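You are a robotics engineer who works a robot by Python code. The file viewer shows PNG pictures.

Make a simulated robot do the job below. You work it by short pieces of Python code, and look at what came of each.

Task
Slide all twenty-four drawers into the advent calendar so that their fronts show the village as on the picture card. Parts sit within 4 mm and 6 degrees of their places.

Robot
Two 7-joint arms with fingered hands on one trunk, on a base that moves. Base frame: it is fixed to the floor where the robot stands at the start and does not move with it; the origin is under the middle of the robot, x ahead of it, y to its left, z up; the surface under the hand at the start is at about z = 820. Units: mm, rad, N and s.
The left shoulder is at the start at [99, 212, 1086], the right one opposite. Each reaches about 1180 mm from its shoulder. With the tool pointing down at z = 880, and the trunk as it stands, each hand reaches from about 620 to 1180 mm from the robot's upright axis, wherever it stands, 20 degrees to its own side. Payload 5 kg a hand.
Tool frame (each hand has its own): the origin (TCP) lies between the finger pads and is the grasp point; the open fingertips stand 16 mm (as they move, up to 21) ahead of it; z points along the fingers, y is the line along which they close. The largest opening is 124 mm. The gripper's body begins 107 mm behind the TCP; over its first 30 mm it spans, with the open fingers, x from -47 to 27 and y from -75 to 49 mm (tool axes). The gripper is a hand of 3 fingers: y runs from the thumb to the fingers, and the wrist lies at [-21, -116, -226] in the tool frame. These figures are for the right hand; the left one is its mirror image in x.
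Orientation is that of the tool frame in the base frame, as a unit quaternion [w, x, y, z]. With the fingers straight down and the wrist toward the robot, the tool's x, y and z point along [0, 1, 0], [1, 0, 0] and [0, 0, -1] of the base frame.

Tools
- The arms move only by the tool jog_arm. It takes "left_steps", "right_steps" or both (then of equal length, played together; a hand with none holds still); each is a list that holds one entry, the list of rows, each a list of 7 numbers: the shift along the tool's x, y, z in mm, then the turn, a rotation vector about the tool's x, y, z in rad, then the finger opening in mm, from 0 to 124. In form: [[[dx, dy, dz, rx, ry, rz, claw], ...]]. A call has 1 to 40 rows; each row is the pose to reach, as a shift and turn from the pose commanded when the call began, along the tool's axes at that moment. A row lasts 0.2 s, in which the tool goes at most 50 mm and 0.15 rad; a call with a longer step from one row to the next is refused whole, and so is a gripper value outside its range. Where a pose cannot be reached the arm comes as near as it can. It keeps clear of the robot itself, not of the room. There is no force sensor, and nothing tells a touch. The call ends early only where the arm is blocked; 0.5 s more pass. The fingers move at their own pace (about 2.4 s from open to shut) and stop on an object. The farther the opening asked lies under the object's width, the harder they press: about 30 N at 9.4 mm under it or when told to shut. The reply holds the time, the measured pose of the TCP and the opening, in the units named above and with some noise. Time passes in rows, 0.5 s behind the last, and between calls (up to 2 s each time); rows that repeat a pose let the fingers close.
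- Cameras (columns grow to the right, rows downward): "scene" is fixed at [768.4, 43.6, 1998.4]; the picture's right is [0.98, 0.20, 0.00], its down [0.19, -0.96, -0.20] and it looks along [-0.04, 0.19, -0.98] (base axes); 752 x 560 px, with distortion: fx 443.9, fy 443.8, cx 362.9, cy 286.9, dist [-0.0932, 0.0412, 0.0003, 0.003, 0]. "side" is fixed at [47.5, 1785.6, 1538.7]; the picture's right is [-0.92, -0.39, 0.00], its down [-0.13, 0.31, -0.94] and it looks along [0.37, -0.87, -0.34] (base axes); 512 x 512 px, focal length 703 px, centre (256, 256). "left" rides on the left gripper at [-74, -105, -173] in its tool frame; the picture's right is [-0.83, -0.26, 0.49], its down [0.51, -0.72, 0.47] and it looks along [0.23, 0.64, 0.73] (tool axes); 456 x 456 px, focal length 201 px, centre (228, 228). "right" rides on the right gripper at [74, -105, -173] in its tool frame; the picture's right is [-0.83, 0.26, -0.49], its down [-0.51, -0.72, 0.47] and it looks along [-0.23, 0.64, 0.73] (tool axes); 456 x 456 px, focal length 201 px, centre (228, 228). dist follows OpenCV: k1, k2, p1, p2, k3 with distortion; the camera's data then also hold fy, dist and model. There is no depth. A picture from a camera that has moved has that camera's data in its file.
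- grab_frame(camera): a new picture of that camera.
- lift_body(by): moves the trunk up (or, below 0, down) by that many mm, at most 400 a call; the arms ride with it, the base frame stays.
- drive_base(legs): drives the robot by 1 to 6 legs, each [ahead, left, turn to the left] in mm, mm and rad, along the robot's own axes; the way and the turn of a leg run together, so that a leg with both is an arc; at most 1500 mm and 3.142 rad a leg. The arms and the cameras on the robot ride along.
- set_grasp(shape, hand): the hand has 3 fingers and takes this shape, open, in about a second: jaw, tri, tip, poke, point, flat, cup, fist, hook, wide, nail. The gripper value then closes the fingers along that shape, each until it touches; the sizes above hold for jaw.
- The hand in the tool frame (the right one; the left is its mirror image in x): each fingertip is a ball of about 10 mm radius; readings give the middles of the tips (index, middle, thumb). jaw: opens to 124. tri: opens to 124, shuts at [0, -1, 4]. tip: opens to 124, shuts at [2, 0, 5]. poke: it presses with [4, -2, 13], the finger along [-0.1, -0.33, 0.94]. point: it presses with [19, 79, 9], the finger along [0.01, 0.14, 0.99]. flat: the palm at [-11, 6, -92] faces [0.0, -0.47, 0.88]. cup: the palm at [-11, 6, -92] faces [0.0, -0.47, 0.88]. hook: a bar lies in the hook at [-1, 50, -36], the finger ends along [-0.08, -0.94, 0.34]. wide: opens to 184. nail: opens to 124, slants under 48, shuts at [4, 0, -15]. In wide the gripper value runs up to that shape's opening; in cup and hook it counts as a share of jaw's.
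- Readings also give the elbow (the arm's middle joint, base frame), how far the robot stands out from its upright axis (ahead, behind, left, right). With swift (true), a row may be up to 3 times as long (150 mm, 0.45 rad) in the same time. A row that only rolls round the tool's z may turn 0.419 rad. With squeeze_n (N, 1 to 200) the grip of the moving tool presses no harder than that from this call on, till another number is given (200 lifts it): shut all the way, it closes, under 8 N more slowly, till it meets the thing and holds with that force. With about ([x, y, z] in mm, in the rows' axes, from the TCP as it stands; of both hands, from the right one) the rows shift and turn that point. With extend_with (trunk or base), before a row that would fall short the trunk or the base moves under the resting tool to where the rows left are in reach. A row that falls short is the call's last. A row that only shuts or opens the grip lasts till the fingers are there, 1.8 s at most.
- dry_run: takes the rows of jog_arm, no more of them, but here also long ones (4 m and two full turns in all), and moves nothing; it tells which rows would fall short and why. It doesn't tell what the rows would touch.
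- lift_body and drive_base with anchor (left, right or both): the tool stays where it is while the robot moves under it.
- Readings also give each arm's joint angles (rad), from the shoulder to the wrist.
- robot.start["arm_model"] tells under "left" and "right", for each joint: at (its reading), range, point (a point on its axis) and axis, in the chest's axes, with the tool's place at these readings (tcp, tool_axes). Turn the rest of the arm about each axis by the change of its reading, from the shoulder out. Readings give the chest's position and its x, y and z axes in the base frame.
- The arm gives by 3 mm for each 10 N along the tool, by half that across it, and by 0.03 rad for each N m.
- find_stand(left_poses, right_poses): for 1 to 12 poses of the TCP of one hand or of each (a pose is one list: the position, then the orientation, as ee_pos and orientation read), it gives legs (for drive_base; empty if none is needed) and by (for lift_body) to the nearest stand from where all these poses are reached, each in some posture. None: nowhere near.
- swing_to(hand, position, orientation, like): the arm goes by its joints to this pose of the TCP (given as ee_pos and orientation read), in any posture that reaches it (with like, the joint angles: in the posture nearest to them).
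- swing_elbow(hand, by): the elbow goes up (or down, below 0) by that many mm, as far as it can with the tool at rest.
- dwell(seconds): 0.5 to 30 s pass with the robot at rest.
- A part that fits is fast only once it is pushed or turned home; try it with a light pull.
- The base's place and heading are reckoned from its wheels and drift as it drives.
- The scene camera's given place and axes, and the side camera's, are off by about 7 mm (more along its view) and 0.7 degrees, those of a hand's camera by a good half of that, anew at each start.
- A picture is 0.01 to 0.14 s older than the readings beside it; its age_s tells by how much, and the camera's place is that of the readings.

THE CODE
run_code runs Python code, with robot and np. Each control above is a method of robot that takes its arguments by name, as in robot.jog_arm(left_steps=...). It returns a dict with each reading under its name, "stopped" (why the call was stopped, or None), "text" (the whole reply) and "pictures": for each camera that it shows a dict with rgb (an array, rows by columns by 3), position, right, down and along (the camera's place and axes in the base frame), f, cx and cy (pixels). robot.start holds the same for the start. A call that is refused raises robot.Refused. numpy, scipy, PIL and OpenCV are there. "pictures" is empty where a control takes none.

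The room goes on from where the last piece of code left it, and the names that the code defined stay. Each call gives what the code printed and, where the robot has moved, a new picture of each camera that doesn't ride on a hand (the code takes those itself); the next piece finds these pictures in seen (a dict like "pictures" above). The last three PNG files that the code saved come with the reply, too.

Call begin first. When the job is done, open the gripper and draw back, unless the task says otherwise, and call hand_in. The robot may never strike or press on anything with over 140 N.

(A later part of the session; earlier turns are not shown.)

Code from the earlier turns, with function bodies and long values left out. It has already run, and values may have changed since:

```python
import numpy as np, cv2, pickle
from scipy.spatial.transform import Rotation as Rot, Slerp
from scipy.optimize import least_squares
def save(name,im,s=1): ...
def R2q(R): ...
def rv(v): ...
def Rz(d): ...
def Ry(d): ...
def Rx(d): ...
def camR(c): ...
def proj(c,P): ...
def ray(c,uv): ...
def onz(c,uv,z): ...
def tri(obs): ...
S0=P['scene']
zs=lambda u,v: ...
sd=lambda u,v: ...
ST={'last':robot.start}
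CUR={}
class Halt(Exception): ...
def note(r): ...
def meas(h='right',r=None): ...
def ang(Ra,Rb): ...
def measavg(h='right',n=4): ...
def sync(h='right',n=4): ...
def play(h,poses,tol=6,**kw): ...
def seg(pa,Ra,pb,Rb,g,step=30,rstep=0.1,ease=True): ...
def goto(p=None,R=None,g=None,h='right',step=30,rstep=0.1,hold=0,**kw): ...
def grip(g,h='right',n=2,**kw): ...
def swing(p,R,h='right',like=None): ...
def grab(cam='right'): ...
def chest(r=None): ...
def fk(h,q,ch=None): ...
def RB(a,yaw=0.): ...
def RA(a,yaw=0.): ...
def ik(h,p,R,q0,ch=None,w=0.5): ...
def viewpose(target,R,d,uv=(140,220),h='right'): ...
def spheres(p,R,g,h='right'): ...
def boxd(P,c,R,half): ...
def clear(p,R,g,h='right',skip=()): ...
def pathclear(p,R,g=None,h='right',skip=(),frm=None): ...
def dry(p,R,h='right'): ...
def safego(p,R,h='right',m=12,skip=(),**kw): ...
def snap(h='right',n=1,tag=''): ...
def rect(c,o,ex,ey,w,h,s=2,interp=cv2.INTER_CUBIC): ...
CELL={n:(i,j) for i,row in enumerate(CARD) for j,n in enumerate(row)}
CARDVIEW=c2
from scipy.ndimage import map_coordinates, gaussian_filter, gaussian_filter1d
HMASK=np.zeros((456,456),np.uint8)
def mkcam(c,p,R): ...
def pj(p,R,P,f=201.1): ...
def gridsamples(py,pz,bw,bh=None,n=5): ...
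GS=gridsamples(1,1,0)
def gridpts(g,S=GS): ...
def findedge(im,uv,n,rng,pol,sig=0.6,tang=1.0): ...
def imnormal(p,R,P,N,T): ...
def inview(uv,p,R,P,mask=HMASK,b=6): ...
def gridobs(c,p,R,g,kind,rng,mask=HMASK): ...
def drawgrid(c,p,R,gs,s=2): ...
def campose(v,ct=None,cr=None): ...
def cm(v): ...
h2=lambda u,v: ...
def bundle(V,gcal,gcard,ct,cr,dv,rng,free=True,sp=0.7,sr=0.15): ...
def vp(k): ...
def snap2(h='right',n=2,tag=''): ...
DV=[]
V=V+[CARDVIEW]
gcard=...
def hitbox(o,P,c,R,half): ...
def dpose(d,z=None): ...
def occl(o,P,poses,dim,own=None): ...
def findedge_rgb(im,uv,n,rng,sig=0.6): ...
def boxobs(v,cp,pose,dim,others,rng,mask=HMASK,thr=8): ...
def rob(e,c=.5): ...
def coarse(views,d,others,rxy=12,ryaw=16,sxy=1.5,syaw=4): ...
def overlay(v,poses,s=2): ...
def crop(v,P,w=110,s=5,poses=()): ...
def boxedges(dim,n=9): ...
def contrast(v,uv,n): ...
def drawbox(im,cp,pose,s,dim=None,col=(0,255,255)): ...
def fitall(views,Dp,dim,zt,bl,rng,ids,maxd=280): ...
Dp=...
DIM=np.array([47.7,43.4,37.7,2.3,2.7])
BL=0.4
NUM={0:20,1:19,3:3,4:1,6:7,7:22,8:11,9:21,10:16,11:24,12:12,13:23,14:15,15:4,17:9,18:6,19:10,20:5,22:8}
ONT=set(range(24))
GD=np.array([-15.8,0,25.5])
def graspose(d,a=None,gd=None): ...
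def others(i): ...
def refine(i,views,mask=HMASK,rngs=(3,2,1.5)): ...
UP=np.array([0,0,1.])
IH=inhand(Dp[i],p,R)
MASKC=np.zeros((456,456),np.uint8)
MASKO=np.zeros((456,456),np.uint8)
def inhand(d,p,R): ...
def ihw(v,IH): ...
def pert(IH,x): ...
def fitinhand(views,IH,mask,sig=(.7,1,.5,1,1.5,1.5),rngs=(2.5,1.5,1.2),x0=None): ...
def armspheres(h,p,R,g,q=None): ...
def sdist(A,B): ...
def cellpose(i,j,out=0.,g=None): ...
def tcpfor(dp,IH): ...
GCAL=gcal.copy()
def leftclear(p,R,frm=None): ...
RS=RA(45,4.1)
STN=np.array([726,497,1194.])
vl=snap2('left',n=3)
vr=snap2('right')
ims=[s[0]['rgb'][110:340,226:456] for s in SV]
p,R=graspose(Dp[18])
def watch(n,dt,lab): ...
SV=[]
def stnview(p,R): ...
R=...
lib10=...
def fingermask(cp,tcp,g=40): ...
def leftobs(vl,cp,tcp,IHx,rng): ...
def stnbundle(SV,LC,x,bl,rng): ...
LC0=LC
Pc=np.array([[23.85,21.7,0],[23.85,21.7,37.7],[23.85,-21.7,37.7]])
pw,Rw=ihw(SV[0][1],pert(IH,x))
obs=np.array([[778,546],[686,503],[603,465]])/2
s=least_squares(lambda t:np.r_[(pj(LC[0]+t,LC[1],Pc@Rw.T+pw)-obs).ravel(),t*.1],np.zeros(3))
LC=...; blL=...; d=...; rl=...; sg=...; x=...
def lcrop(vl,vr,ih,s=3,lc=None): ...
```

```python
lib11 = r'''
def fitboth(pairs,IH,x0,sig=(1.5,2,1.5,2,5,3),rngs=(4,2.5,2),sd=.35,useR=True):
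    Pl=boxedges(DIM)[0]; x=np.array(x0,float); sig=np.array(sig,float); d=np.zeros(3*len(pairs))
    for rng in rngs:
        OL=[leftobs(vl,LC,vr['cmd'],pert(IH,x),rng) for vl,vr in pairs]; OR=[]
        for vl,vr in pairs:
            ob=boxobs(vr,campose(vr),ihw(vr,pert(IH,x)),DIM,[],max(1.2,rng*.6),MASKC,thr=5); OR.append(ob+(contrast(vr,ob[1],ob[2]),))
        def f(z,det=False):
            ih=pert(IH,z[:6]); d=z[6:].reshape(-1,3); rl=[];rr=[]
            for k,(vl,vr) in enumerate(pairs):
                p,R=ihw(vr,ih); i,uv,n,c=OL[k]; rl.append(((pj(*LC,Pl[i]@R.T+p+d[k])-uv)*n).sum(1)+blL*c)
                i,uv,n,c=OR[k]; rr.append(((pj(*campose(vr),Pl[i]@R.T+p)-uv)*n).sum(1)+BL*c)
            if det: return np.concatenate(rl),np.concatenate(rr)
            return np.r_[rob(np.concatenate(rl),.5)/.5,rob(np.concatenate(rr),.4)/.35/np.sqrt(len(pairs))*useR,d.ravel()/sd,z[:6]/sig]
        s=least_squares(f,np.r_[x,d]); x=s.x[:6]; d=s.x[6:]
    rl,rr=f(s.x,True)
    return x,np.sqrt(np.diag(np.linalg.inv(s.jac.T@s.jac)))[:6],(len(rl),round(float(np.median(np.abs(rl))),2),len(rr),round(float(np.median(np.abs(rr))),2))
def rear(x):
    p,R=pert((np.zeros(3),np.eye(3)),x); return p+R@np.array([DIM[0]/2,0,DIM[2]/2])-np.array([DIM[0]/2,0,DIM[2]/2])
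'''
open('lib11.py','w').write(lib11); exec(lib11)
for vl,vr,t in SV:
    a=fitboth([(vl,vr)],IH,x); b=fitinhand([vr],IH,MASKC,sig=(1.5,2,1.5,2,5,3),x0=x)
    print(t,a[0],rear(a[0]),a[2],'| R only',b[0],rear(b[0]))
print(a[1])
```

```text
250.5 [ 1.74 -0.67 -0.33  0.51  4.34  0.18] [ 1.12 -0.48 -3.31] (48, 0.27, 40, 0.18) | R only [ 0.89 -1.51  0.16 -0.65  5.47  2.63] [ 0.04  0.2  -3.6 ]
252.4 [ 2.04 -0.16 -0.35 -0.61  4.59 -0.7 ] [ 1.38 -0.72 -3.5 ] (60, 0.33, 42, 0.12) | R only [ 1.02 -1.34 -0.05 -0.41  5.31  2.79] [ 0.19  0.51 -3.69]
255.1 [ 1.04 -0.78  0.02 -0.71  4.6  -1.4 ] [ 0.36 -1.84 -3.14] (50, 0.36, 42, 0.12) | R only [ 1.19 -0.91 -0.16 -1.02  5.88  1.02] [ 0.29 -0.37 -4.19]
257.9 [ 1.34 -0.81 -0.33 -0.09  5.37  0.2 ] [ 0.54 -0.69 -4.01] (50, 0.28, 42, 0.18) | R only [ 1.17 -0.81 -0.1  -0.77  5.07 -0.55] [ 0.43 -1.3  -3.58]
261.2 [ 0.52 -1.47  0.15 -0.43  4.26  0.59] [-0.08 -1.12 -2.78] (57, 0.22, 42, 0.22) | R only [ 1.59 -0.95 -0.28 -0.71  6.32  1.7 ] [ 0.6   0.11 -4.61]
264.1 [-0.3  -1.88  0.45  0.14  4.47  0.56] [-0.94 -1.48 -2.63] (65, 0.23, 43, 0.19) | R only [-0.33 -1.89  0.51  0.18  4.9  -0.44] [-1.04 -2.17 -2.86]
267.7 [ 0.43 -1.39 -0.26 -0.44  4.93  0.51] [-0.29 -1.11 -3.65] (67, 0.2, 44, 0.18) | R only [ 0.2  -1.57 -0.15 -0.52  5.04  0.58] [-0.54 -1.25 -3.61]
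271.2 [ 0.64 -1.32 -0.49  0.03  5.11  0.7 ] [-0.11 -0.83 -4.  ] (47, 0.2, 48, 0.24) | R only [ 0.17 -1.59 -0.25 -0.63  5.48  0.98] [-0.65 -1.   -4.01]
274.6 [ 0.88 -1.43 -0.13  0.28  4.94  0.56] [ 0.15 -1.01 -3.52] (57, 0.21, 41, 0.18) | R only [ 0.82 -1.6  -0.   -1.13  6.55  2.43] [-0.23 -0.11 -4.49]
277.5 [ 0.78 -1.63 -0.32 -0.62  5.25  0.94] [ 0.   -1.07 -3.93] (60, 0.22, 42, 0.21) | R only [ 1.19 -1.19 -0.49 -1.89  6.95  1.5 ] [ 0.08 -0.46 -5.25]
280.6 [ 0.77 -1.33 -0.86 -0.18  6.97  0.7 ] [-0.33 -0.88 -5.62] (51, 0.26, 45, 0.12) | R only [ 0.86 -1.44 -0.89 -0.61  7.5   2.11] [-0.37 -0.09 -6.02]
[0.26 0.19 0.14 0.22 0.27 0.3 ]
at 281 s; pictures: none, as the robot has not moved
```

```python
lib12 = r'''
S2=(STN+np.array([0,-15,-5.]),RA(45,35))
FILLED={}
def cellframe(i,j,g=None):
    g=GCAL if g is None else g; R=Rz(g[3]); return g[:3]+R@np.array([0,-(j-2.5)*g[6],(1.5-i)*g[7]-19.5]),R
def entry(cell,s,dy,dz,psi,th):
    """drawer pose whose rear-bottom-right corner is s deep, dy from the right wall, dz over the floor"""
    o,Rc=cellframe(*cell); R=Rc@Rz(psi)@Ry(th); c=o+Rc@np.array([s,-22.5+dy,dz]); return c-R@np.array([DIM[0]/2,-DIM[1]/2,0]),R
def entrypath(depth):
    return [(-14,2.5,2.5,6,-7),(2.7,2.5,2.5,6,-7),(2.7,-0.2,-0.1,6,-7),(8,0.2,0.3,3,-3.5),(13,0.6,0.6,1,-1),(depth,0.8,0.6,0,0)]
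def chain(h,wps,g,step,rstep=.03,frm=None):
    out=[]; a=frm or CUR[h]
    for b in wps: out+=seg(a[0],a[1],b[0],b[1],g,step,rstep,False); a=b
    return out
CELLOF=np.array([(1.5-s[1],s[0]+2.5) for s in GS]).round().astype(int)
def calobs(v,cp,g,rng,mask,hide=None):
    p,R=cp; P,N,T=gridpts(g); uv,n,m=imnormal(p,R,P,N,T); ok=inview(uv,p,R,P,mask)&(m>0.35)
    if hide is not None: ok&=~occl(p,P,hide,DIM)
    fl=np.array([tuple(c) in FILLED for c in CELLOF]); kn=[cellpose(*c,0,g) for c in FILLED]
    for pp,RR in kn: ok&=~hitbox(p,P,pp+RR@np.array([-DIM[0]/2-8.5,0,13]),RR,np.array([7.5,7,7]))
    im=v['rgb'].astype(np.float32); idx=np.where(ok)[0]; off,st=findedge(im[...,0]-0.3*im[...,1],uv[idx],n[idx],rng,np.ones(len(idx)))
    o2,s2=findedge(im[...,0]-.6*im[...,1]-.4*im[...,2],uv[idx],n[idx],rng,np.ones(len(idx))); f=fl[idx]; off[f]=o2[f]; st[f]=s2[f]; k=st>8
    return idx[k],(uv[idx]+off[:,None]*n[idx])[k],n[idx][k]
def fitcal(v,hide=None,mask=None,rngs=(3,2,1.5)):
    """shift (calendar axes) and yaw of the calendar as this view sees it"""
    mask=cv2.dilate(HMASK|MASKC|MASKO,np.ones((5,5))) if mask is None else mask; cp=campose(v); x=np.zeros(6)
    def G(x):
        g=GCAL.copy(); g[:3]+=Rz(g[3])@x[:3]; g[3]+=x[3]; g[4]+=x[4]; g[5]+=x[5]; return g
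    for rng in rngs:
        i,uv,n=calobs(v,cp,G(x),rng,mask,hide); f=lambda x:((pj(*cp,gridpts(G(x))[0][i])-uv)*n).sum(1)
        x=least_squares(lambda x:np.r_[rob(f(x))/.4,x/np.array([3,3,.6,.5,.1,.1])],x).x
    return x,len(i),round(float(np.median(np.abs(f(x)))),2)
def station(IH,x0=(0,0,0,0,1,0)):
    if np.linalg.norm(CUR['right'][0]-S2[0])>1:
        assert leftclear(*S2)>22; safego(*S2,step=25)
    vl=snap2('left',n=3); vr=snap2('right',n=3); x,sg,st=fitboth([(vl,vr)],IH,x0); return x,st,vl,vr
def rcrop(v,poses,s=4):
    im=cv2.resize(v['rgb'],None,fx=s,fy=s,interpolation=cv2.INTER_CUBIC)
    for ps in poses: drawbox(im,campose(v),ps,s)
    return im[220*s:332*s,165*s:275*s]
'''
open('lib12.py','w').write(lib12); exec(lib12)
GCAL[4:6]=0
x,st,vl,vr=station(IH,(.8,-1.3,-.5,0,6.5,.7)); print(x,rear(x),st)
IHx=pert(IH,x+np.array([0,0,0,0,.3,0])); cell=CELL[6]; EP=entrypath(26)
p,R=tcpfor(entry(cell,*EP[0]),IHx); print(p,clear(p,R,44))
safego(np.array([735,420,1090.]),RA(45,20),step=25); safego(p+np.array([-40,0,40]),R,step=25); safego(p,R,step=12)
v=snap2(n=3); print(fitcal(v,[ihw(v,IHx)])); b=fitinhand([v],IHx,MASKC); print(b,rear(b[0]))
im=drawgrid(v,*campose(v),[GCAL],3); drawbox(im,campose(v),ihw(v,IHx),3); save('a.png',im[450:1250,350:1050]); save('b.png',lcrop(vl,vr,pert(IH,x)))
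```

```text
[-0.15 -2.01 -0.43  0.05  5.37  0.08] [-0.95 -1.95 -4.11] (57, 0.14, 44, 0.2)
[830.74 234.62 901.14] {'table': 61, 'drawers': 20, 'cal': 34, 'gable': 99, 'card': 165, 'sign': 293, 'rack': 338}
(array([-0.08,  0.8 ,  0.72,  0.15, -0.01, -0.01]), 76, 0.24)
(array([ 0.23,  0.5 , -0.3 , -0.98,  0.47, -1.15]), array([0.47, 0.25, 0.17, 0.45, 0.46, 0.52]), 52, 0.18) [ 0.16 -0.41 -0.62]
at 291 s; pictures: scene, side, a.png, b.png
```

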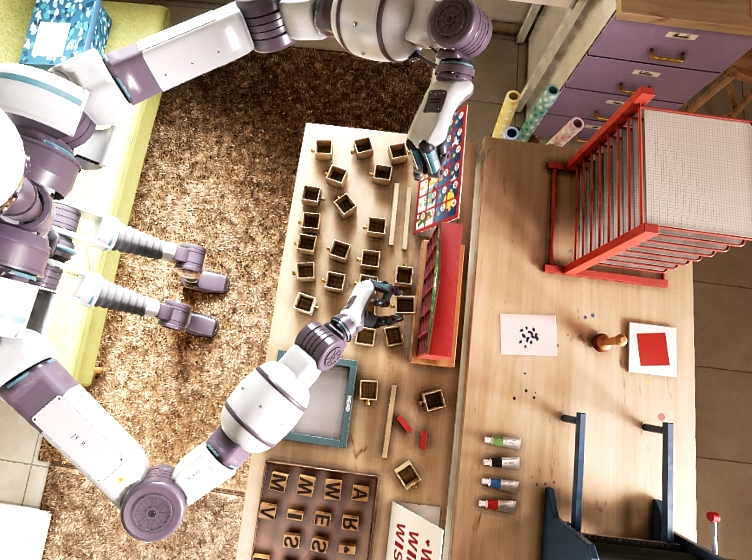

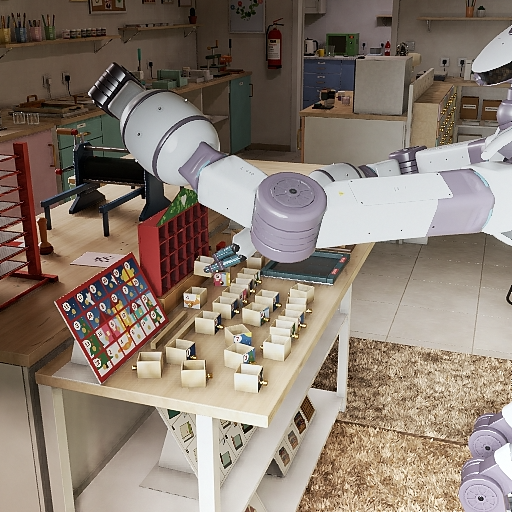

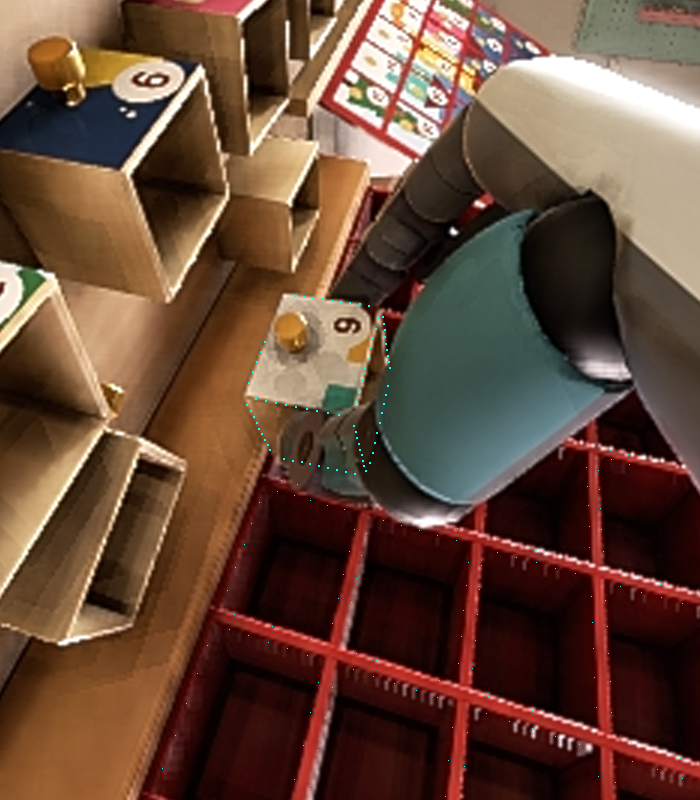

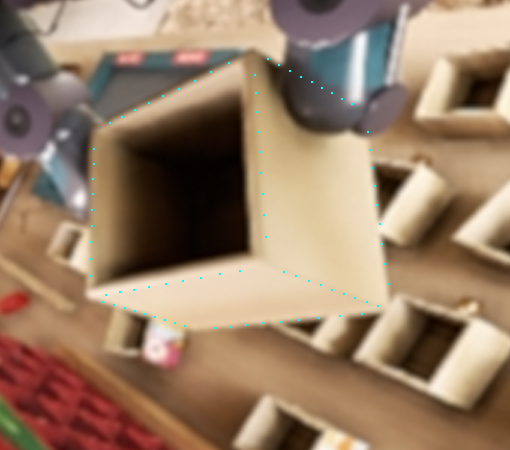

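```python
corr=Rz(GCAL[3])@np.array([0,0.8,0.8])
def W(e): 
    p,R=tcpfor(entry(cell,*e),IHx); return p+corr,R
def check(lab):
    v=snap2(n=2); b=fitinhand([v],IHx,MASKC); c=fitcal(v,[ihw(v,pert(IHx,b[0]))]); print(lab,'inhand',b[0],b[3],'cal',c,'tcp err',v['tcp'][0]-v['cmd'][0]); return v
play('right',chain('right',[W(EP[0]),W((-3,)+EP[0][1:])],35,4)+chain('right',[W(EP[1])],35,1.5,frm=W((-3,)+EP[0][1:])))
va=check('corner in')
play('right',chain('right',[W(EP[2]),W(EP[3])],35,1.0,.012))
vb=check('8 mm')
save('a.png',np.hstack([rcrop(x_,[ihw(x_,IHx)]) for x_ in (v,va,vb)]))
```

```text
corner in inhand [ 0.49  0.75 -0.33 -1.02  0.1  -0.81] 0.18 cal (array([ 0.21, -0.14, -0.32, -0.04,  0.01,  0.02]), 60, 0.21) tcp err [-0.34  0.38 -1.44]
8 mm inhand [ 0.81  0.74 -0.2  -1.22 -0.03 -0.83] 0.19 cal (array([ 1.56,  0.2 ,  0.48, -0.41, -0.  ,  0.09]), 62, 0.32) tcp err [-0.87  1.45 -2.19]
at 297 s; pictures: scene, side, a.png
```

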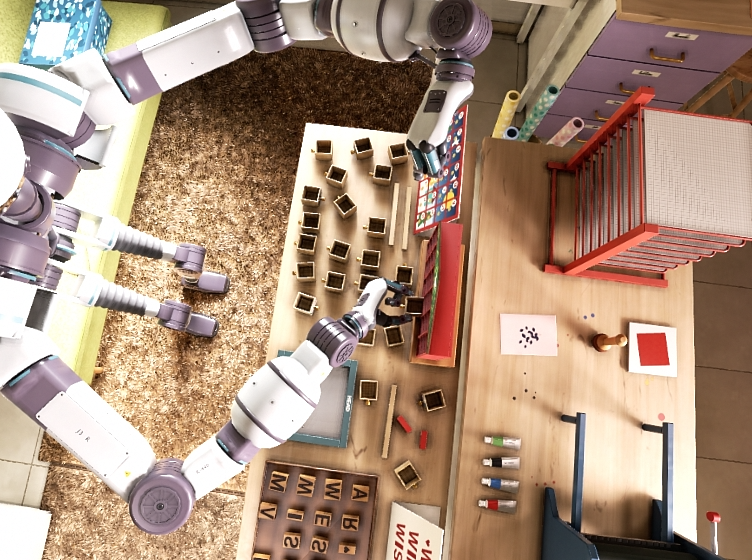

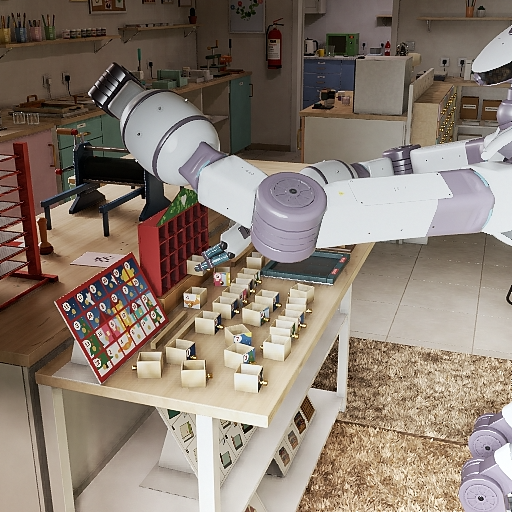

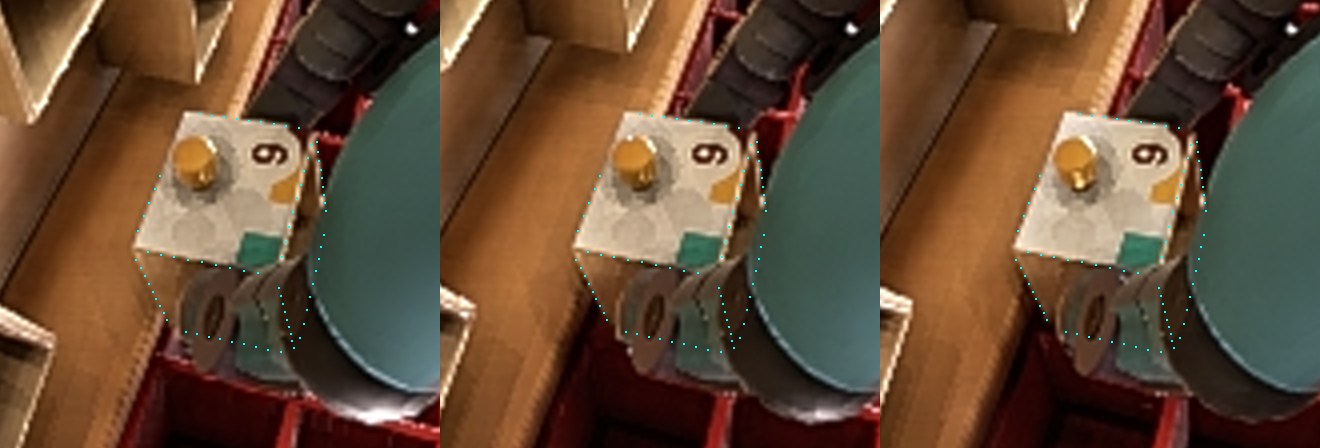

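```python
corr=Rz(GCAL[3])@np.array([0,0.3,0.4])
play('right',chain('right',[W(EP[4])],35,1.2,.012)); vc=check('13 mm')
b=fitinhand([vc],IHx,MASKC)[0]; c_=fitcal(vc,[ihw(vc,IHx)])[0]
if abs(b[0])<2 and abs(c_[0])<2.2:
    play('right',chain('right',[W(EP[5])],35,2,.012)); vd=check('26 mm')
    save('a.png',np.hstack([rcrop(x_,[ihw(x_,IHx)]) for x_ in (vc,vd)]))
    vl=snap2('left'); save('b.png',vl['rgb'][230:400,230:420],4)
```

```text
13 mm inhand [ 0.74  0.7  -0.22 -1.05  0.2  -0.9 ] 0.18 cal (array([-0.2 ,  0.02,  0.  , -0.28,  0.  ,  0.07]), 60, 0.21) tcp err [-1.31  0.36 -0.79]
26 mm inhand [ 0.58  0.43 -0.28 -0.73 -0.88 -0.82] 0.14 cal (array([-1.12,  0.16, -0.07, -0.22, -0.03, -0.05]), 63, 0.34) tcp err [-0.42 -0.79 -0.93]
at 302 s; pictures: scene, side, a.png, b.png
```

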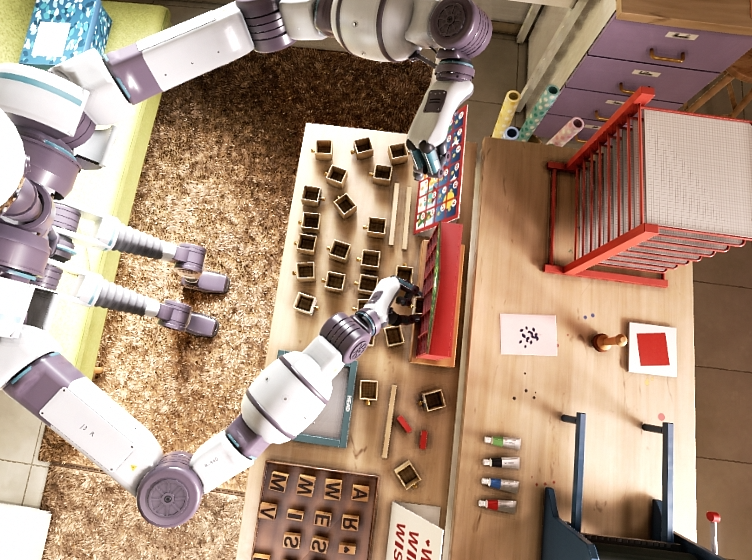

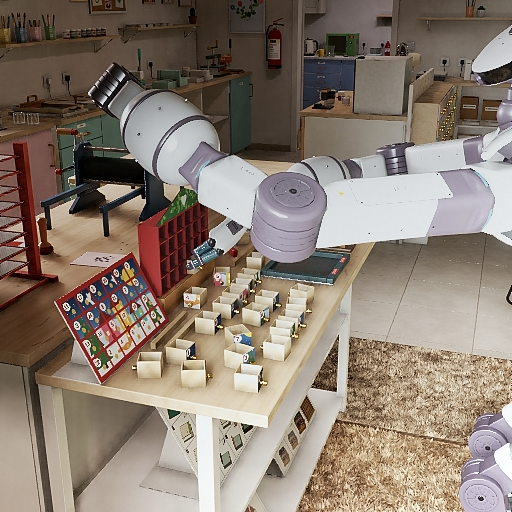

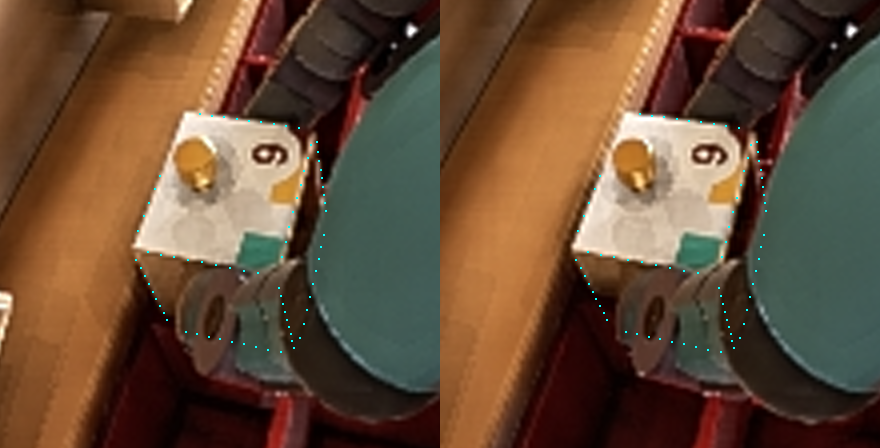

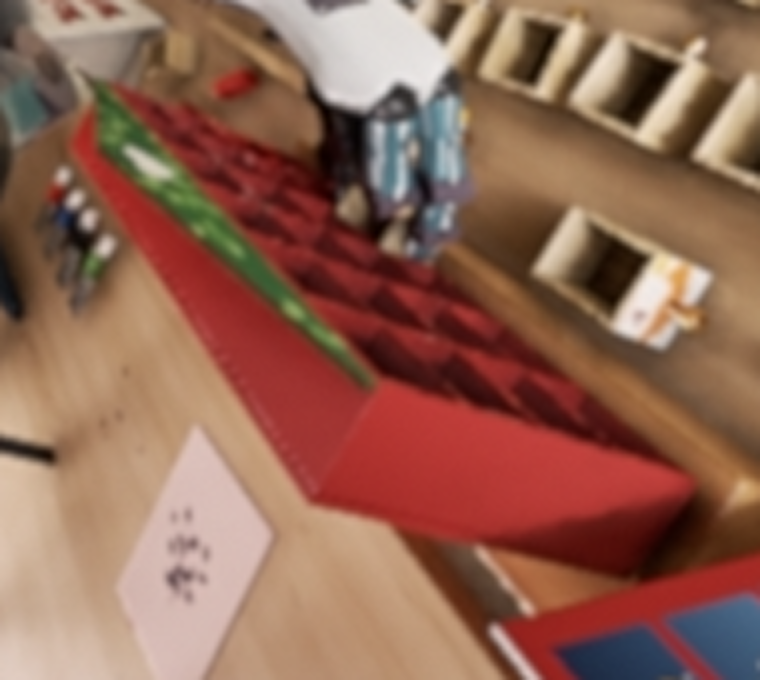

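```python
lib13 = r'''
IDX=np.array([1.,35.8,4.7]); KZ=12.3
def pushpose(cell,d,dz=0,dy=0):
    """index ball's centre d mm before the face, on the knob's axis"""
    o,Rc=cellframe(*cell); R=Rc@RA(45,0); return o+Rc@np.array([-d,dy,KZ+dz])-R@IDX,R
def frontfit(v,cell,out0,xc=None,mask=None,rngs=(3,2,1.2)):
    """how far the drawer's front stands out; xc = calendar shift as this view sees it"""
    mask=HMASK|MASKO if mask is None else mask
    g=GCAL.copy()
    if xc is not None: g[:3]+=Rz(g[3])@xc[:3]; g[3]+=xc[3]
    o,Rc=cellframe(*cell,g); cp=campose(v); ts=np.linspace(-.42,.42,11); W_,H_=DIM[1],DIM[2]
    Pl=np.array([q for t in ts for q in ((0,t*W_,0),(0,t*W_,H_),(0,-W_/2,H_/2+t*H_),(0,W_/2,H_/2+t*H_))]); Tl=np.array([(0,1,0),(0,1,0),(0,0,1),(0,0,1)]*11,float)
    PW=lambda x:o+(Pl+np.array([-x[0],x[1],x[2]]))@Rc.T; x=np.array([out0,0,0.])
    for rng in rngs:
        P=PW(x); uv=pj(*cp,P); t=pj(*cp,P+Tl@Rc.T*.5)-uv; t/=np.linalg.norm(t,axis=1,keepdims=True); n=np.c_[-t[:,1],t[:,0]]
        ok=inview(uv,*cp,P,mask)&~hitbox(cp[0],P,o+Rc@np.array([-x[0]-8.5,0,KZ]),Rc,np.array([8,6.5,6.5])); idx=np.where(ok)[0]
        off,st=findedge_rgb(v['rgb'].astype(np.float32),uv[idx],n[idx],rng); k=st>6; u=(uv[idx]+off[:,None]*n[idx])[k]; nn=n[idx][k]; ii=idx[k]; c=contrast(v,u,nn)
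        f=lambda x:((pj(*cp,PW(x)[ii])-u)*nn).sum(1)+BL*c
        x=least_squares(lambda x:np.r_[rob(f(x),.4)/.35,(x[0]-out0)/6,x[1]/.5,x[2]/.2],x).x
    return x,len(ii),round(float(np.median(np.abs(f(x)))),2)
'''
open('lib13.py','w').write(lib13); exec(lib13)
r=grip(52,n=3); print(r['right_finger_gap'],r['right_fingertips'])
Rc=Rz(GCAL[3]); p,R=CUR['right']; goto(p-Rc[:,0]*42,R,step=8)
va=snap2(); xc=fitcal(va,[cellpose(*cell,22)]); print(xc,frontfit(va,cell,22,xc[0]))
goto(*pushpose(cell,54,-1),step=15); print(ST['last']['right_fingertips'])
play('right',chain('right',[pushpose(cell,46,-1),pushpose(cell,36,0),pushpose(cell,28,0)],52,3)); vb=snap2()
goto(*pushpose(cell,60,0),step=10); goto(*pushpose(cell,70,45,36),step=20); vc=snap2()
xc=fitcal(vc,[cellpose(*cell,4)]); print(xc,frontfit(vc,cell,4,xc[0]))
save('a.png',np.hstack([crop(x_,cellframe(*cell)[0]+UP*19,120,4) for x_ in (va,vb,vc)]))
```

```text
50.8 [[0.4, 35.8, 5.5], [-11.3, -3.7, -57.3], [-0.9, -37.6, 4.6]]
numpy/_core/fromnumeric.py:3860: RuntimeWarning: Mean of empty slice.
  return _methods._mean(a, axis=axis, dtype=dtype,
numpy/_core/_methods.py:144: RuntimeWarning: invalid value encountered in scalar divide
  ret = ret.dtype.type(ret / rcount)
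(array([-1.1 , -0.26,  0.52, -0.04, -0.02,  0.03]), 62, 0.17) (array([22.,  0.,  0.]), 0, nan)
[[0.4, 35.8, 5.5], [-11.3, -3.7, -57.3], [-0.9, -37.6, 4.6]]
(array([-0.63, -0.16, -0.98, -0.16, -0.04,  0.04]), 97, 0.24) (array([0.41, 0.36, 0.04]), 11, 0.05)
at 315 s; pictures: scene, side, a.png
```

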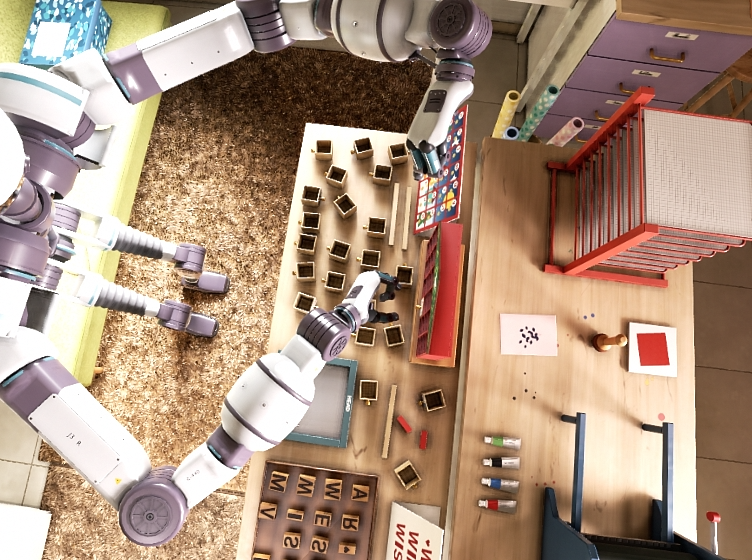

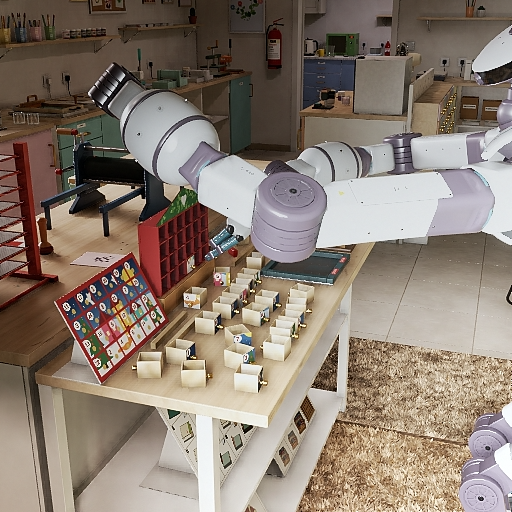

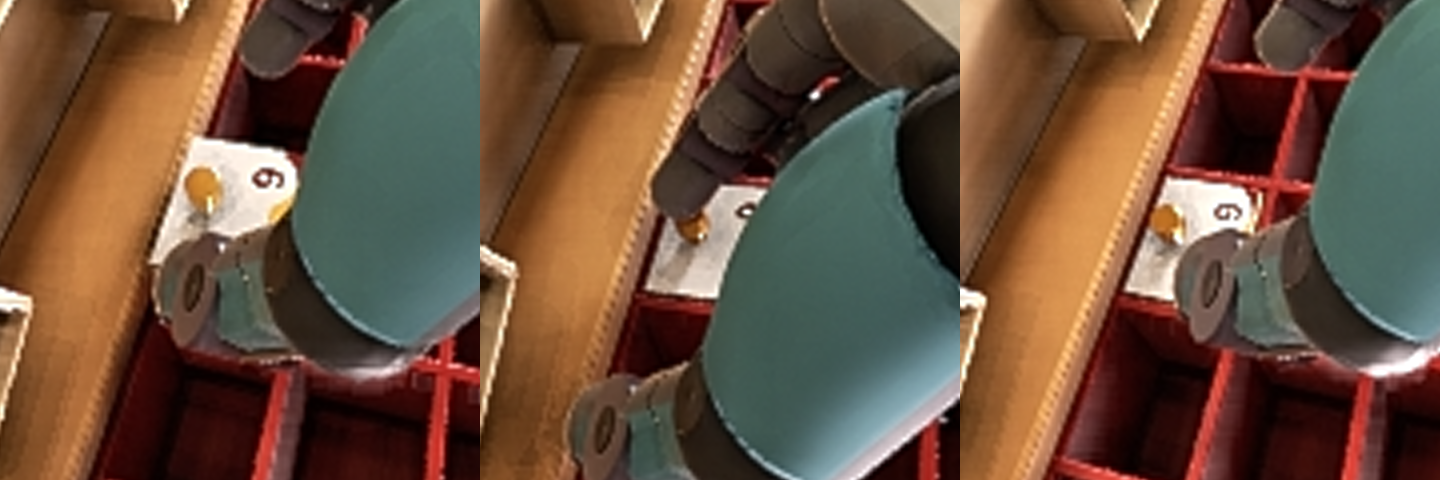

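```python
lib14 = r'''
def lookpose(cell):
    o,Rc=cellframe(*cell); R=Rc@RA(38,0); return o+Rc@np.array([-48,-10,92]),R
'''
open('lib14.py','w').write(lib14); exec(lib14)
FILLED[cell]=6
safego(*lookpose(cell),step=20); vc=snap2(n=3)
xc=fitcal(vc); print(xc,frontfit(vc,cell,3,xc[0]))
# cell depth: orthophotos of the back plane at several depths
Rc=Rz(GCAL[3]); o,_=cellframe(2,5); ims=[]
for dd in (44,48,52):
    im=rect(cm(V[11]),o+Rc@np.array([dd,49*2+30,50]),-Rc[:,1],-Rc[:,2],160,60,4); im=np.clip(im.astype(float)*3,0,255).astype(np.uint8).copy()
    for j in range(3): cv2.rectangle(im,(int((7.5+49*j)*4),44),(int((52.5+49*j)*4),200),(0,255,255),1)
    ims.append(im)
save('b.png',np.vstack(ims))
save('a.png',crop(vc,cellframe(*cell)[0]+UP*19,120,5))
```

```text
(array([-0.38,  0.82, -0.5 , -0.27, -0.01, -0.09]), 147, 0.19) (array([ 0.21,  0.14, -0.04]), 29, 0.21)
at 317 s; pictures: scene, side, b.png, a.png
```

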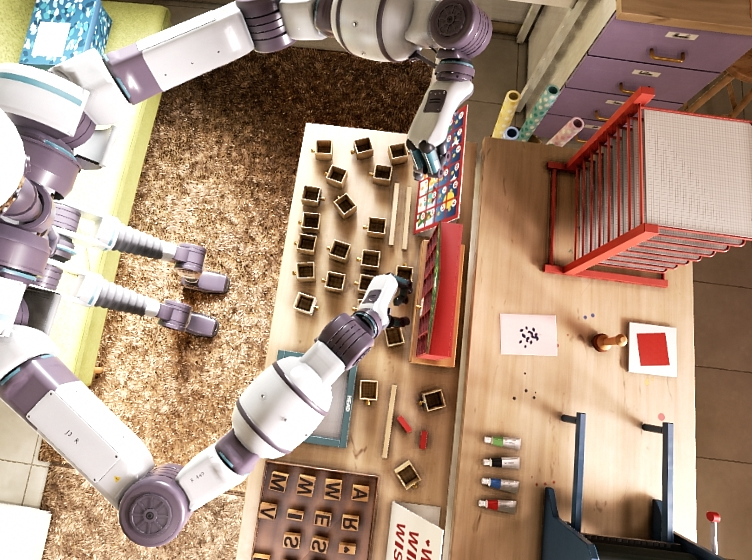

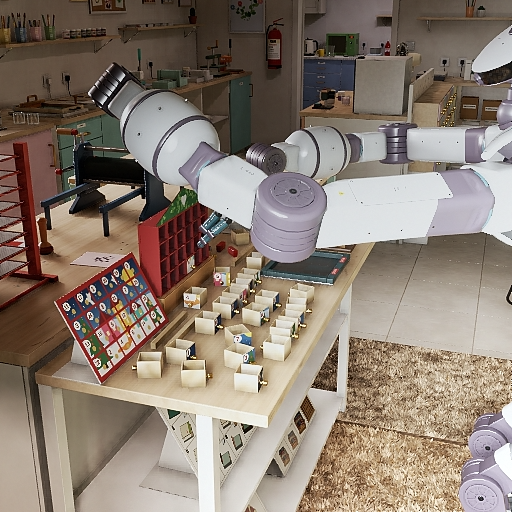

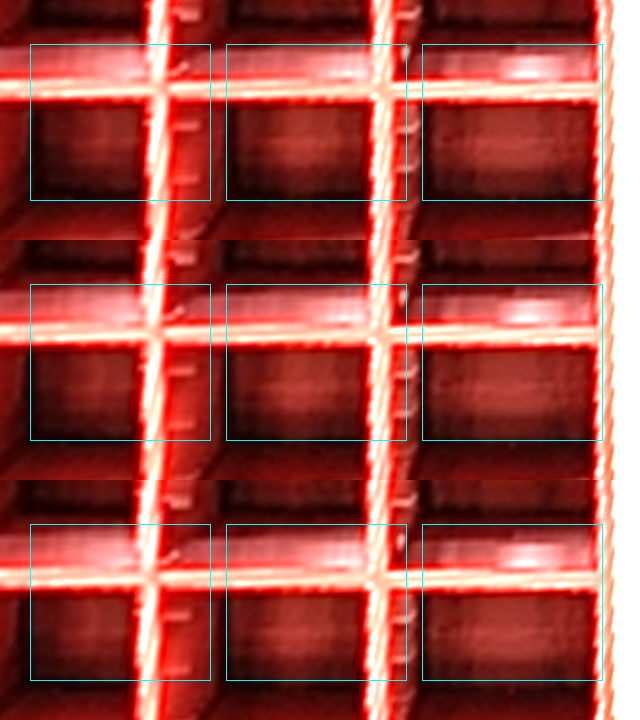

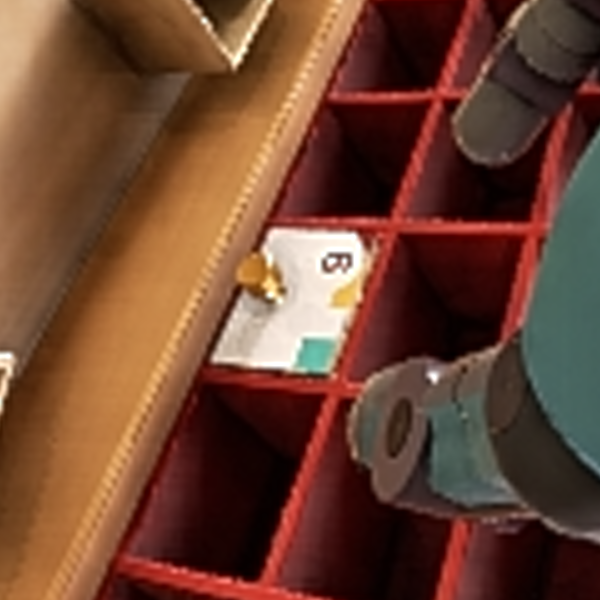

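```python
ims=[]
for v,k in ((DV[5],7),(V[7],17),(DV[4],10)):
    p,Rd=dpose(Dp[k]); a=p+Rd@np.array([-DIM[0]/2,0,KZ]); ex=Rd[:,0]; d=a-campose(v)[0]; ey=np.cross(d,ex); ey/=np.linalg.norm(ey)
    im=rect(cm(v),a-ex*25-ey*15,ex,ey,35,30,12).copy()
    for t in (5,10,15,20,25): cv2.line(im,(t*12,0),(t*12,360),(0,255,255),1)
    cv2.line(im,(0,180),(420,180),(0,255,255),1); ims.append(im); print(np.degrees(np.arccos(abs(d@ex)/np.linalg.norm(d))))
save('a.png',np.hstack(ims))
lib15 = r'''
def roishift(a,b,box):
    x0,y0,x1,y1=box; g=lambda im:cv2.GaussianBlur(im[y0:y1,x0:x1].astype(np.float32)@np.array([1,-.5,-.3],np.float32),(0,0),.8)
    w=np.eye(2,3,dtype=np.float32); cc,w=cv2.findTransformECC(g(a),g(b),w,cv2.MOTION_TRANSLATION,(3,60,1e-5),None,1); return np.round(w[:,2]*2.2,2)
def calmoved():
    s=grab('scene')['rgb']; return roishift(S0['rgb'],s,(432,335,466,372)),roishift(S0['rgb'],s,(446,218,470,250))
'''
open('lib15.py','w').write(lib15); exec(lib15); print(calmoved())
```

```text
72.2642604807338
58.99206769497699
78.89975108300968
(array([-0.1 ,  0.02], dtype=float32), array([0.06, 0.01], dtype=float32))
at 317 s; pictures: a.png
```

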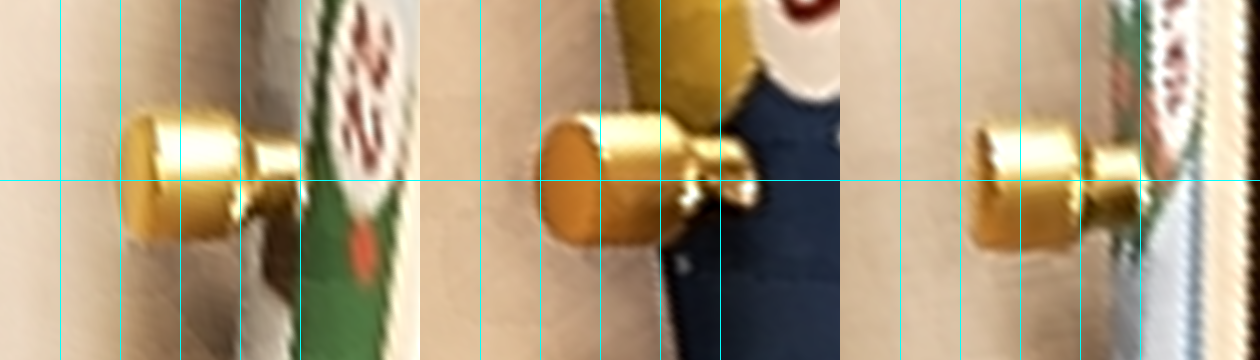

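```python
def toolcam(k):
    p,R=SV[k][1]['cmd']; return mkcam(SV[k][0],R.T@(LC[0]-p),R.T@LC[1])
cc=lambda u,v:np.array([u/3+285,v/3+150])
print('index disk',tri([(toolcam(0),cc(375,87)),(toolcam(6),cc(465,30)),(toolcam(7),cc(380,122))]))
print('thumb disk',tri([(toolcam(0),cc(62,50)),(toolcam(4),cc(20,122)),(toolcam(6),cc(62,85)),(toolcam(7),cc(20,85))]))
print('index mid disk',)
ims=[]
for k in (7,5,4):
    c=toolcam(k); im=rect(c,(-10,75,-70),(0,-1,0),(0,0,1),150,100,4).copy()
    for t in range(0,151,10): cv2.line(im,(t*4,0),(t*4,400),(0,255,255) if (75-t-5)%50 else (255,0,0),1) if False else None
    for y in range(-70,71,10):
        for z in range(-60,31,10): cv2.circle(im,((75-y)*4,(z+70)*4),2 if (y==0 or z==0) else 1,(0,255,255),-1)
    ims.append(im); print(c['position'])
save('a.png',np.hstack(ims))
```

```text
index disk (array([ -3.42,  40.28, -11.45]), [17.532319085305307, 22.295234675284583, 6.184044279179374])
thumb disk (array([-11.34, -38.34, -21.1 ]), [1.0147031505304824, 0.5209888244703385, 1.3945699203855675, 1.1536407633569563])
index mid disk
[-143.76   64.33  -87.39]
[-172.03   55.29    5.84]
[-147.73   90.87  -11.38]
at 317 s; pictures: a.png
```

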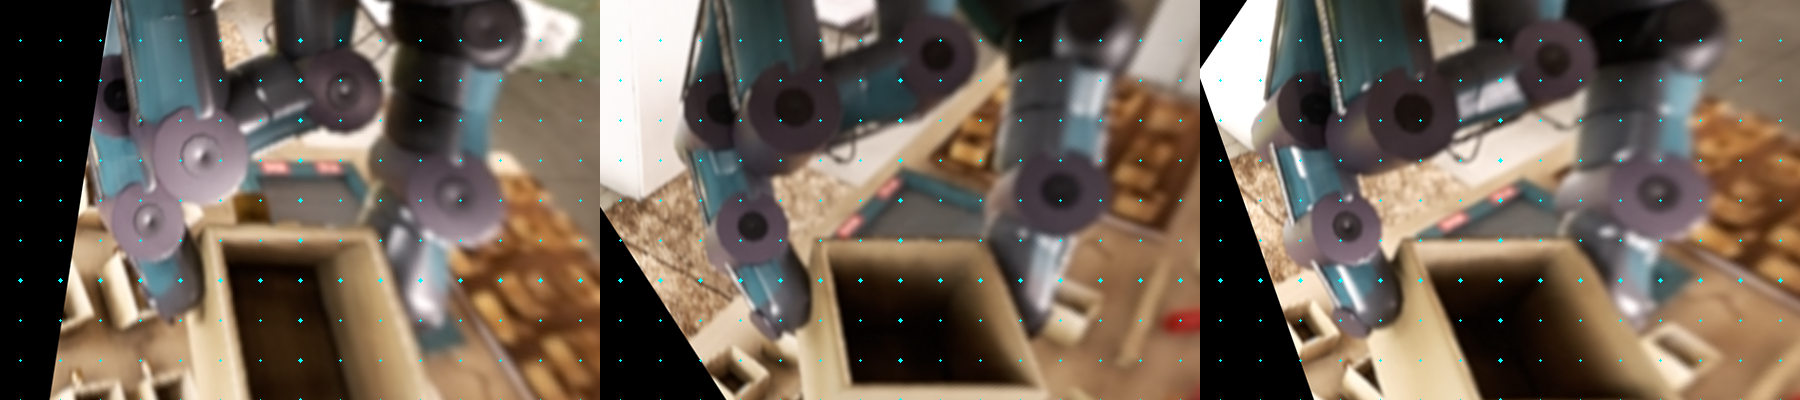

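```python
lib16 = r'''
def fspheres(p,R,g):
    t=g/2+10.3
    S=np.array([(1,t,5,10),(1,t+4,-4,10),(6,t+8,-14,9.5),(-4,t+8,-14,9.5),(1,t+12,-28,11),(1,t+17,-43,12.5),(1,t+16,-65,15),
      (0,-t-.8,3.5,10),(0,-t-4,-8,11),(5,-t-9,-21,12),(-5,-t-9,-21,12),(0,-t-9,-40,13),(0,-t-12,-62,18),(-13,27,-42,15),(-13,-8,-55,12),
      (-8,-10,-100,50),(-12,-35,-135,55),(-21,-75,-175,60),(-21,-116,-226,85),(74,-105,-173,25),(40,-100,-180,25)],float)
    return S[:,:3]@R.T+p,S[:,3]
FIX={'plinth':((916,266.5,845),Rz(4.1),(40,162,26)),'cal':((917,266.6,959),Rz(4.1),(26.5,150,89)),'gable':((893,265,1065),Rz(4.1),(4,110,35)),'card':((877,605,907),Rz(4.1)@Ry(28),(4,155,96)),
     'frame':((665,-50,827),Rz(3.8),(101,123,8)),'sign':((960,-340,900),Rz(4),(70,120,110)),'table':((700,100,720),Rz(4.4),(300,660,100))}
def room(p,R,g,skip=(),own=None,lift=(0,10,20,35,60)):
    best=(1e9,None)
    for dz in lift:
        C,r=fspheres(p+UP*dz,R,g)
        for j in ONT:
            if j in skip: continue
            pd,Rd=dpose(Dp[j])
            if np.linalg.norm(pd-p)>400: continue
            d=(boxd(C,pd+Rd@np.array([-DIM[0]/2-6.5,0,KZ]),Rd,(6.5,5.5,5.5))-r).min()
            if j!=own: d=min(d,(boxd(C,pd+UP*DIM[2]/2,Rd,DIM[:3]/2)-r).min())
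            if d<best[0]: best=(round(float(d),1),j)
        for k,v in FIX.items():
            d=(boxd(C,*v)-r).min()
            if d<best[0]: best=(round(float(d),1),k)
    return best
Rcard=Rz(gcard[3])@Ry(gcard[4])
TILE={n:rect(cm(CARDVIEW),gcard[:3]+Rcard@np.array([0,-(j-2.5)*gcard[6]+21.7,(1.5-i)*gcard[7]+18.7]),-Rcard[:,1],-Rcard[:,2],43.4,37.4,4) for n,(i,j) in CELL.items()}
def front(v,pose):
    p,R=pose; return rect(v,p+R@np.array([-DIM[0]/2,21.7,37.5]),-R[:,1],-R[:,2],43.4,37.4,4)
def which(im):
    m=np.zeros(im.shape[:2],bool); m[6:-6,6:-6]=True; m[50:140,20:115]=False; m[:,150:]=False
    def nz(a):
        a=cv2.GaussianBlur(a.astype(np.float32),(0,0),2); g=a.mean(2); hp=(g-cv2.GaussianBlur(g,(0,0),8))[18:72,12:70].ravel()
        a=np.log(a+25); ch=(a-a.mean(2,keepdims=True))[m]; l=a.mean(2)[m]; v=np.r_[((ch-ch.mean(0))*2).ravel(),l-l.mean()]; hp=hp-hp.mean()
        return v/np.linalg.norm(v),hp/np.linalg.norm(hp)
    a=nz(im); sc=[]
    for n,t in TILE.items():
        b=nz(t); sc.append((round(float(a[0]@b[0]+a[1]@b[1])/2,2),n))
    return sorted(sc,reverse=True)[:3]
def travel(p,R,zmin=950,step=35):
    """up, across, down"""
    p0,R0=CUR['right']; z=max(zmin,min(p0[2],p[2])); w=[]
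    if p0[2]<z-1: w.append((np.r_[p0[:2],z],R0))
    w.append((np.r_[p[:2],max(z,p[2])],R))
    if p[2]<z-1: w.append((p,R))
    a=(p0,R0)
    for b in w:
        c=pathclear(b[0],b[1],frm=a,skip=('drawers','table')); l=leftclear(b[0],b[1],a)
        if min(c.values())<8 or l<20: raise Halt('travel %s left %.0f'%(c,l))
        a=b
    for b in w: goto(b[0],b[1],step=step)
LOG={}; H={}
def pick(i,gap=55):
    p,R=graspose(Dp[i]); rm=room(p,R,gap,own=i)
    if rm[0]<1: raise Halt('no room %s'%(rm,))
    travel(p+UP*52,R); grip(gap); v=snap2(tag='pre'); d,n,e=refine(i,[v],HMASK|MASKO); dd=d-Dp[i]
    if np.abs(dd[:2]).max()>2.5 or abs(dd[2])>3.5 or e>.45: H['v']=v; raise Halt('drawer not as expected %s %s %s'%(dd,n,e))
    Dp[i]+=dd*.5; p,R=graspose(Dp[i]); goto(p+UP*18,R,step=15); goto(p,R,step=7)
    r=grip(35,n=4,squeeze_n=200); g=r['right_finger_gap']
    if not 36.5<g<43: raise Halt('gap %s'%g)
    H['IH']=inhand(Dp[i],p,R); H['i']=i; ONT.discard(i); goto(p+UP*25,R,step=8)
    print('pick',i,'room',rm,'refine',dd,e,'gap',g)
def inspect():
    p,R=CUR['right']; travel(np.array([715,430,1090.]),RA(45,25),zmin=940,step=30)
    x,st,vl,vr=station(H['IH']); x2,sg,st=fitboth([(vl,vr)],H['IH'],x); x=x2
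    H['x']=x; H['IHx']=pert(H['IH'],x+np.array([0,0,0,0,.2,0])); H['vl'],H['vr']=vl,vr; H['front']=front(vr,ihw(vr,pert(H['IH'],x))); w=which(H['front'])
    print('  in hand',x,'rear',rear(x),st,'looks like',w)
    if st[1]>.4 or st[3]>.35 or st[0]<35 or np.abs(x[3:]).max()>7: raise Halt('in-hand fit doubtful')
    return w
def insert(n):
    cell=CELL[n]; assert cell not in FILLED; IHx=H['IHx']; H['n']=n
    back=GD[0]+DIM[0]/2-H['x'][0]; depth=DIM[0]-back-15.5; EP=entrypath(depth); H['depth']=depth; corr=np.zeros(3); Rc=Rz(GCAL[3])
    def W(e):
        p,R=tcpfor(entry(cell,*e),IHx); return p+corr,R
    p,R=W(EP[0]); assert leftclear(np.array([725,420,1090.]),RA(45,20))>20
    safego(np.array([725,420,1090.]),RA(45,20),step=25); safego(p+np.array([-40,0,30]),R,step=25); safego(p,R,step=12)
    def check(lab,lim):
        v=snap2(n=2); b=fitinhand([v],IHx,MASKC); c=fitcal(v,[ihw(v,pert(IHx,b[0]))]); H['v']=v
        yc=-(cell[1]-2.5)*49; lag=c[0][0]-np.radians(c[0][3])*yc-b[0][0]
        print('  %s: lag %.1f hand'%(lab,lag),b[0].round(1),'cal',c[0][:4].round(1),c[1])
        return lag,b[0],c[0]
    l0,b,c=check('before',0)
    if np.abs(c[1:3]).max()>2 or np.abs(rear(b)[1:]).max()>2.6: raise Halt('off before entry')
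    corr=Rc@np.array([0,.4*c[1]-.25*rear(b)[1],.4*c[2]-.25*rear(b)[2]])
    w3=W((-3,)+EP[0][1:]); play('right',chain('right',[w3],35,4)+chain('right',[W(EP[1])],35,1.5,frm=w3)+[W(EP[1])+(35,)]+chain('right',[W(EP[2])],35,1,frm=W(EP[1]))+[W(EP[2])+(35,)]+chain('right',[W(EP[3])],35,1,.012,frm=W(EP[2])))
    for lab,nx,lim in (('8',EP[4],2.7),('13',EP[5],3.2)):
        l,b,c=check(lab,0)
        if l>lim or abs(b[4])>4.5:
            goto(CUR['right'][0]-Rc[:,0]*(4 if lab=='8' else 6),step=3); raise Halt('may be caught at '+lab)
        play('right',chain('right',[W(nx)],35,1.2 if lab=='8' else 2,.012))
    l,b,c=check('deep',0)
    if l>4: raise Halt('not deep')
def home(stop):
    n=H['n']; cell=CELL[n]; out=DIM[0]-H['depth']; Rc=Rz(GCAL[3])
    grip(52,n=3); p,R=CUR['right']; d0=out+13+20
    goto(p-Rc[:,0]*(d0-15.5),R,step=9); goto(*pushpose(cell,d0,-1),step=15)
    play('right',chain('right',[pushpose(cell,out+25,-1),pushpose(cell,38,0)],52,3)+chain('right',[pushpose(cell,stop,0)],52,2,frm=pushpose(cell,38,0)))
    FILLED[cell]=n; return verify(cell)
def repush(cell,stop):
    goto(*pushpose(cell,55,25),step=20); goto(*pushpose(cell,50,0),step=12); play('right',chain('right',[pushpose(cell,stop,0)],52,2.5)); return verify(cell)
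def verify(cell):
    goto(*pushpose(cell,52,0),step=10); goto(*lookpose(cell),step=22); v=snap2(n=3); xc=fitcal(v); f=min((frontfit(v,cell,o,xc[0]) for o in (0,4,8)),key=lambda f:f[2]-f[1]*.01)
    print('  stands out',f,'cal',xc[0][:4].round(1),xc[1]); H['vv']=v; return f[0][0]
def sheet():
    n=H['n']; a=np.vstack([cv2.resize(H['front'],(174,150)),cv2.resize(TILE[n],(174,150))])
    b=cv2.resize(lcrop(H['vl'],H['vr'],pert(H['IH'],H['x'])),(340,300)); c=crop(H['vv'],cellframe(*CELL[n])[0]+UP*19,75,4)
    return np.hstack([a,b,c])
'''
open('lib16.py','w').write(lib16); exec(lib16)
ONT.discard(18); GD=np.array([-14.8,0,25.5])
def table():
    for i in sorted(ONT):
        p,R=graspose(Dp[i]); print(i,NUM.get(i),Dp[i].round(0),room(p,R,55,own=i),room(p,R,50,own=i))
table(); print(which(front(vr,ihw(vr,pert(IH,x)))))
```

```text
0 20 [547. 641.   9.] (14.4, 'table') (14.4, 'table')
1 19 [656. 670.  27.] (14.4, 'table') (14.4, 'table')
2 None [ 758.  673. -156.] (-12.6, 'card') (-12.6, 'card')
3 3 [601. 568.  -9.] (-3.8, 5) (-1.5, 5)
4 1 [725. 599.   2.] (4.1, 1) (5.8, 1)
5 None [ 544.  498. -179.] (-7.1, 3) (-4.8, 3)
6 7 [643. 486. -41.] (4.9, 5) (6.3, 5)
7 22 [562. 421.   6.] (-13.9, 9) (-11.4, 9)
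8 11 [739. 442.   5.] (11.6, 6) (11.2, 6)
9 21 [564. 359.   2.] (-12.1, 7) (-10.3, 7)
10 16 [655. 358.  -7.] (7.0, 12) (8.1, 12)
11 24 [740. 349.   4.] (-6.4, 14) (-4.3, 14)
12 12 [577. 283.  15.] (2.7, 16) (4.5, 16)
13 23 [661. 271.   1.] (-0.1, 16) (1.5, 16)
14 15 [747. 281.   1.] (-6.5, 11) (-6.0, 11)
15 4 [836. 322. -86.] (-19.7, 'plinth') (-17.2, 'plinth')
16 None [590. 198. 173.] (-1.0, 13) (1.3, 13)
17 9 [756. 217.   9.] (-5.7, 14) (-4.4, 14)
19 10 [767. 145.   2.] (-6.2, 17) (-4.1, 17)
20 5 [839. 161. -66.] (-9.6, 19) (-7.3, 19)
21 None [802.  14.  99.] (-0.0, 'frame') (1.0, 'frame')
22 8 [964.  21.  24.] (-5.9, 'sign') (-5.9, 'sign')
23 None [ 929. -173.  128.] (-63.2, 'sign') (-63.2, 'sign')
[(0.55, 6), (0.25, 8), (0.24, 3)]
at 317 s; pictures: none, as the robot has not moved
```

```python
pick(0); w=inspect(); assert w[0][1]==20
insert(20); o=home(33); print(calmoved()); save('a.png',sheet())
```

```text
Traceback (most recent call last):
  File "code37", line 2, in <module>
    pick(0); w=inspect(); assert w[0][1]==20
    ~~~~^^^
Halt: drawer not as expected [ 2.55  3.27 -0.04] 81 0.18
at 323 s; pictures: scene, side
```

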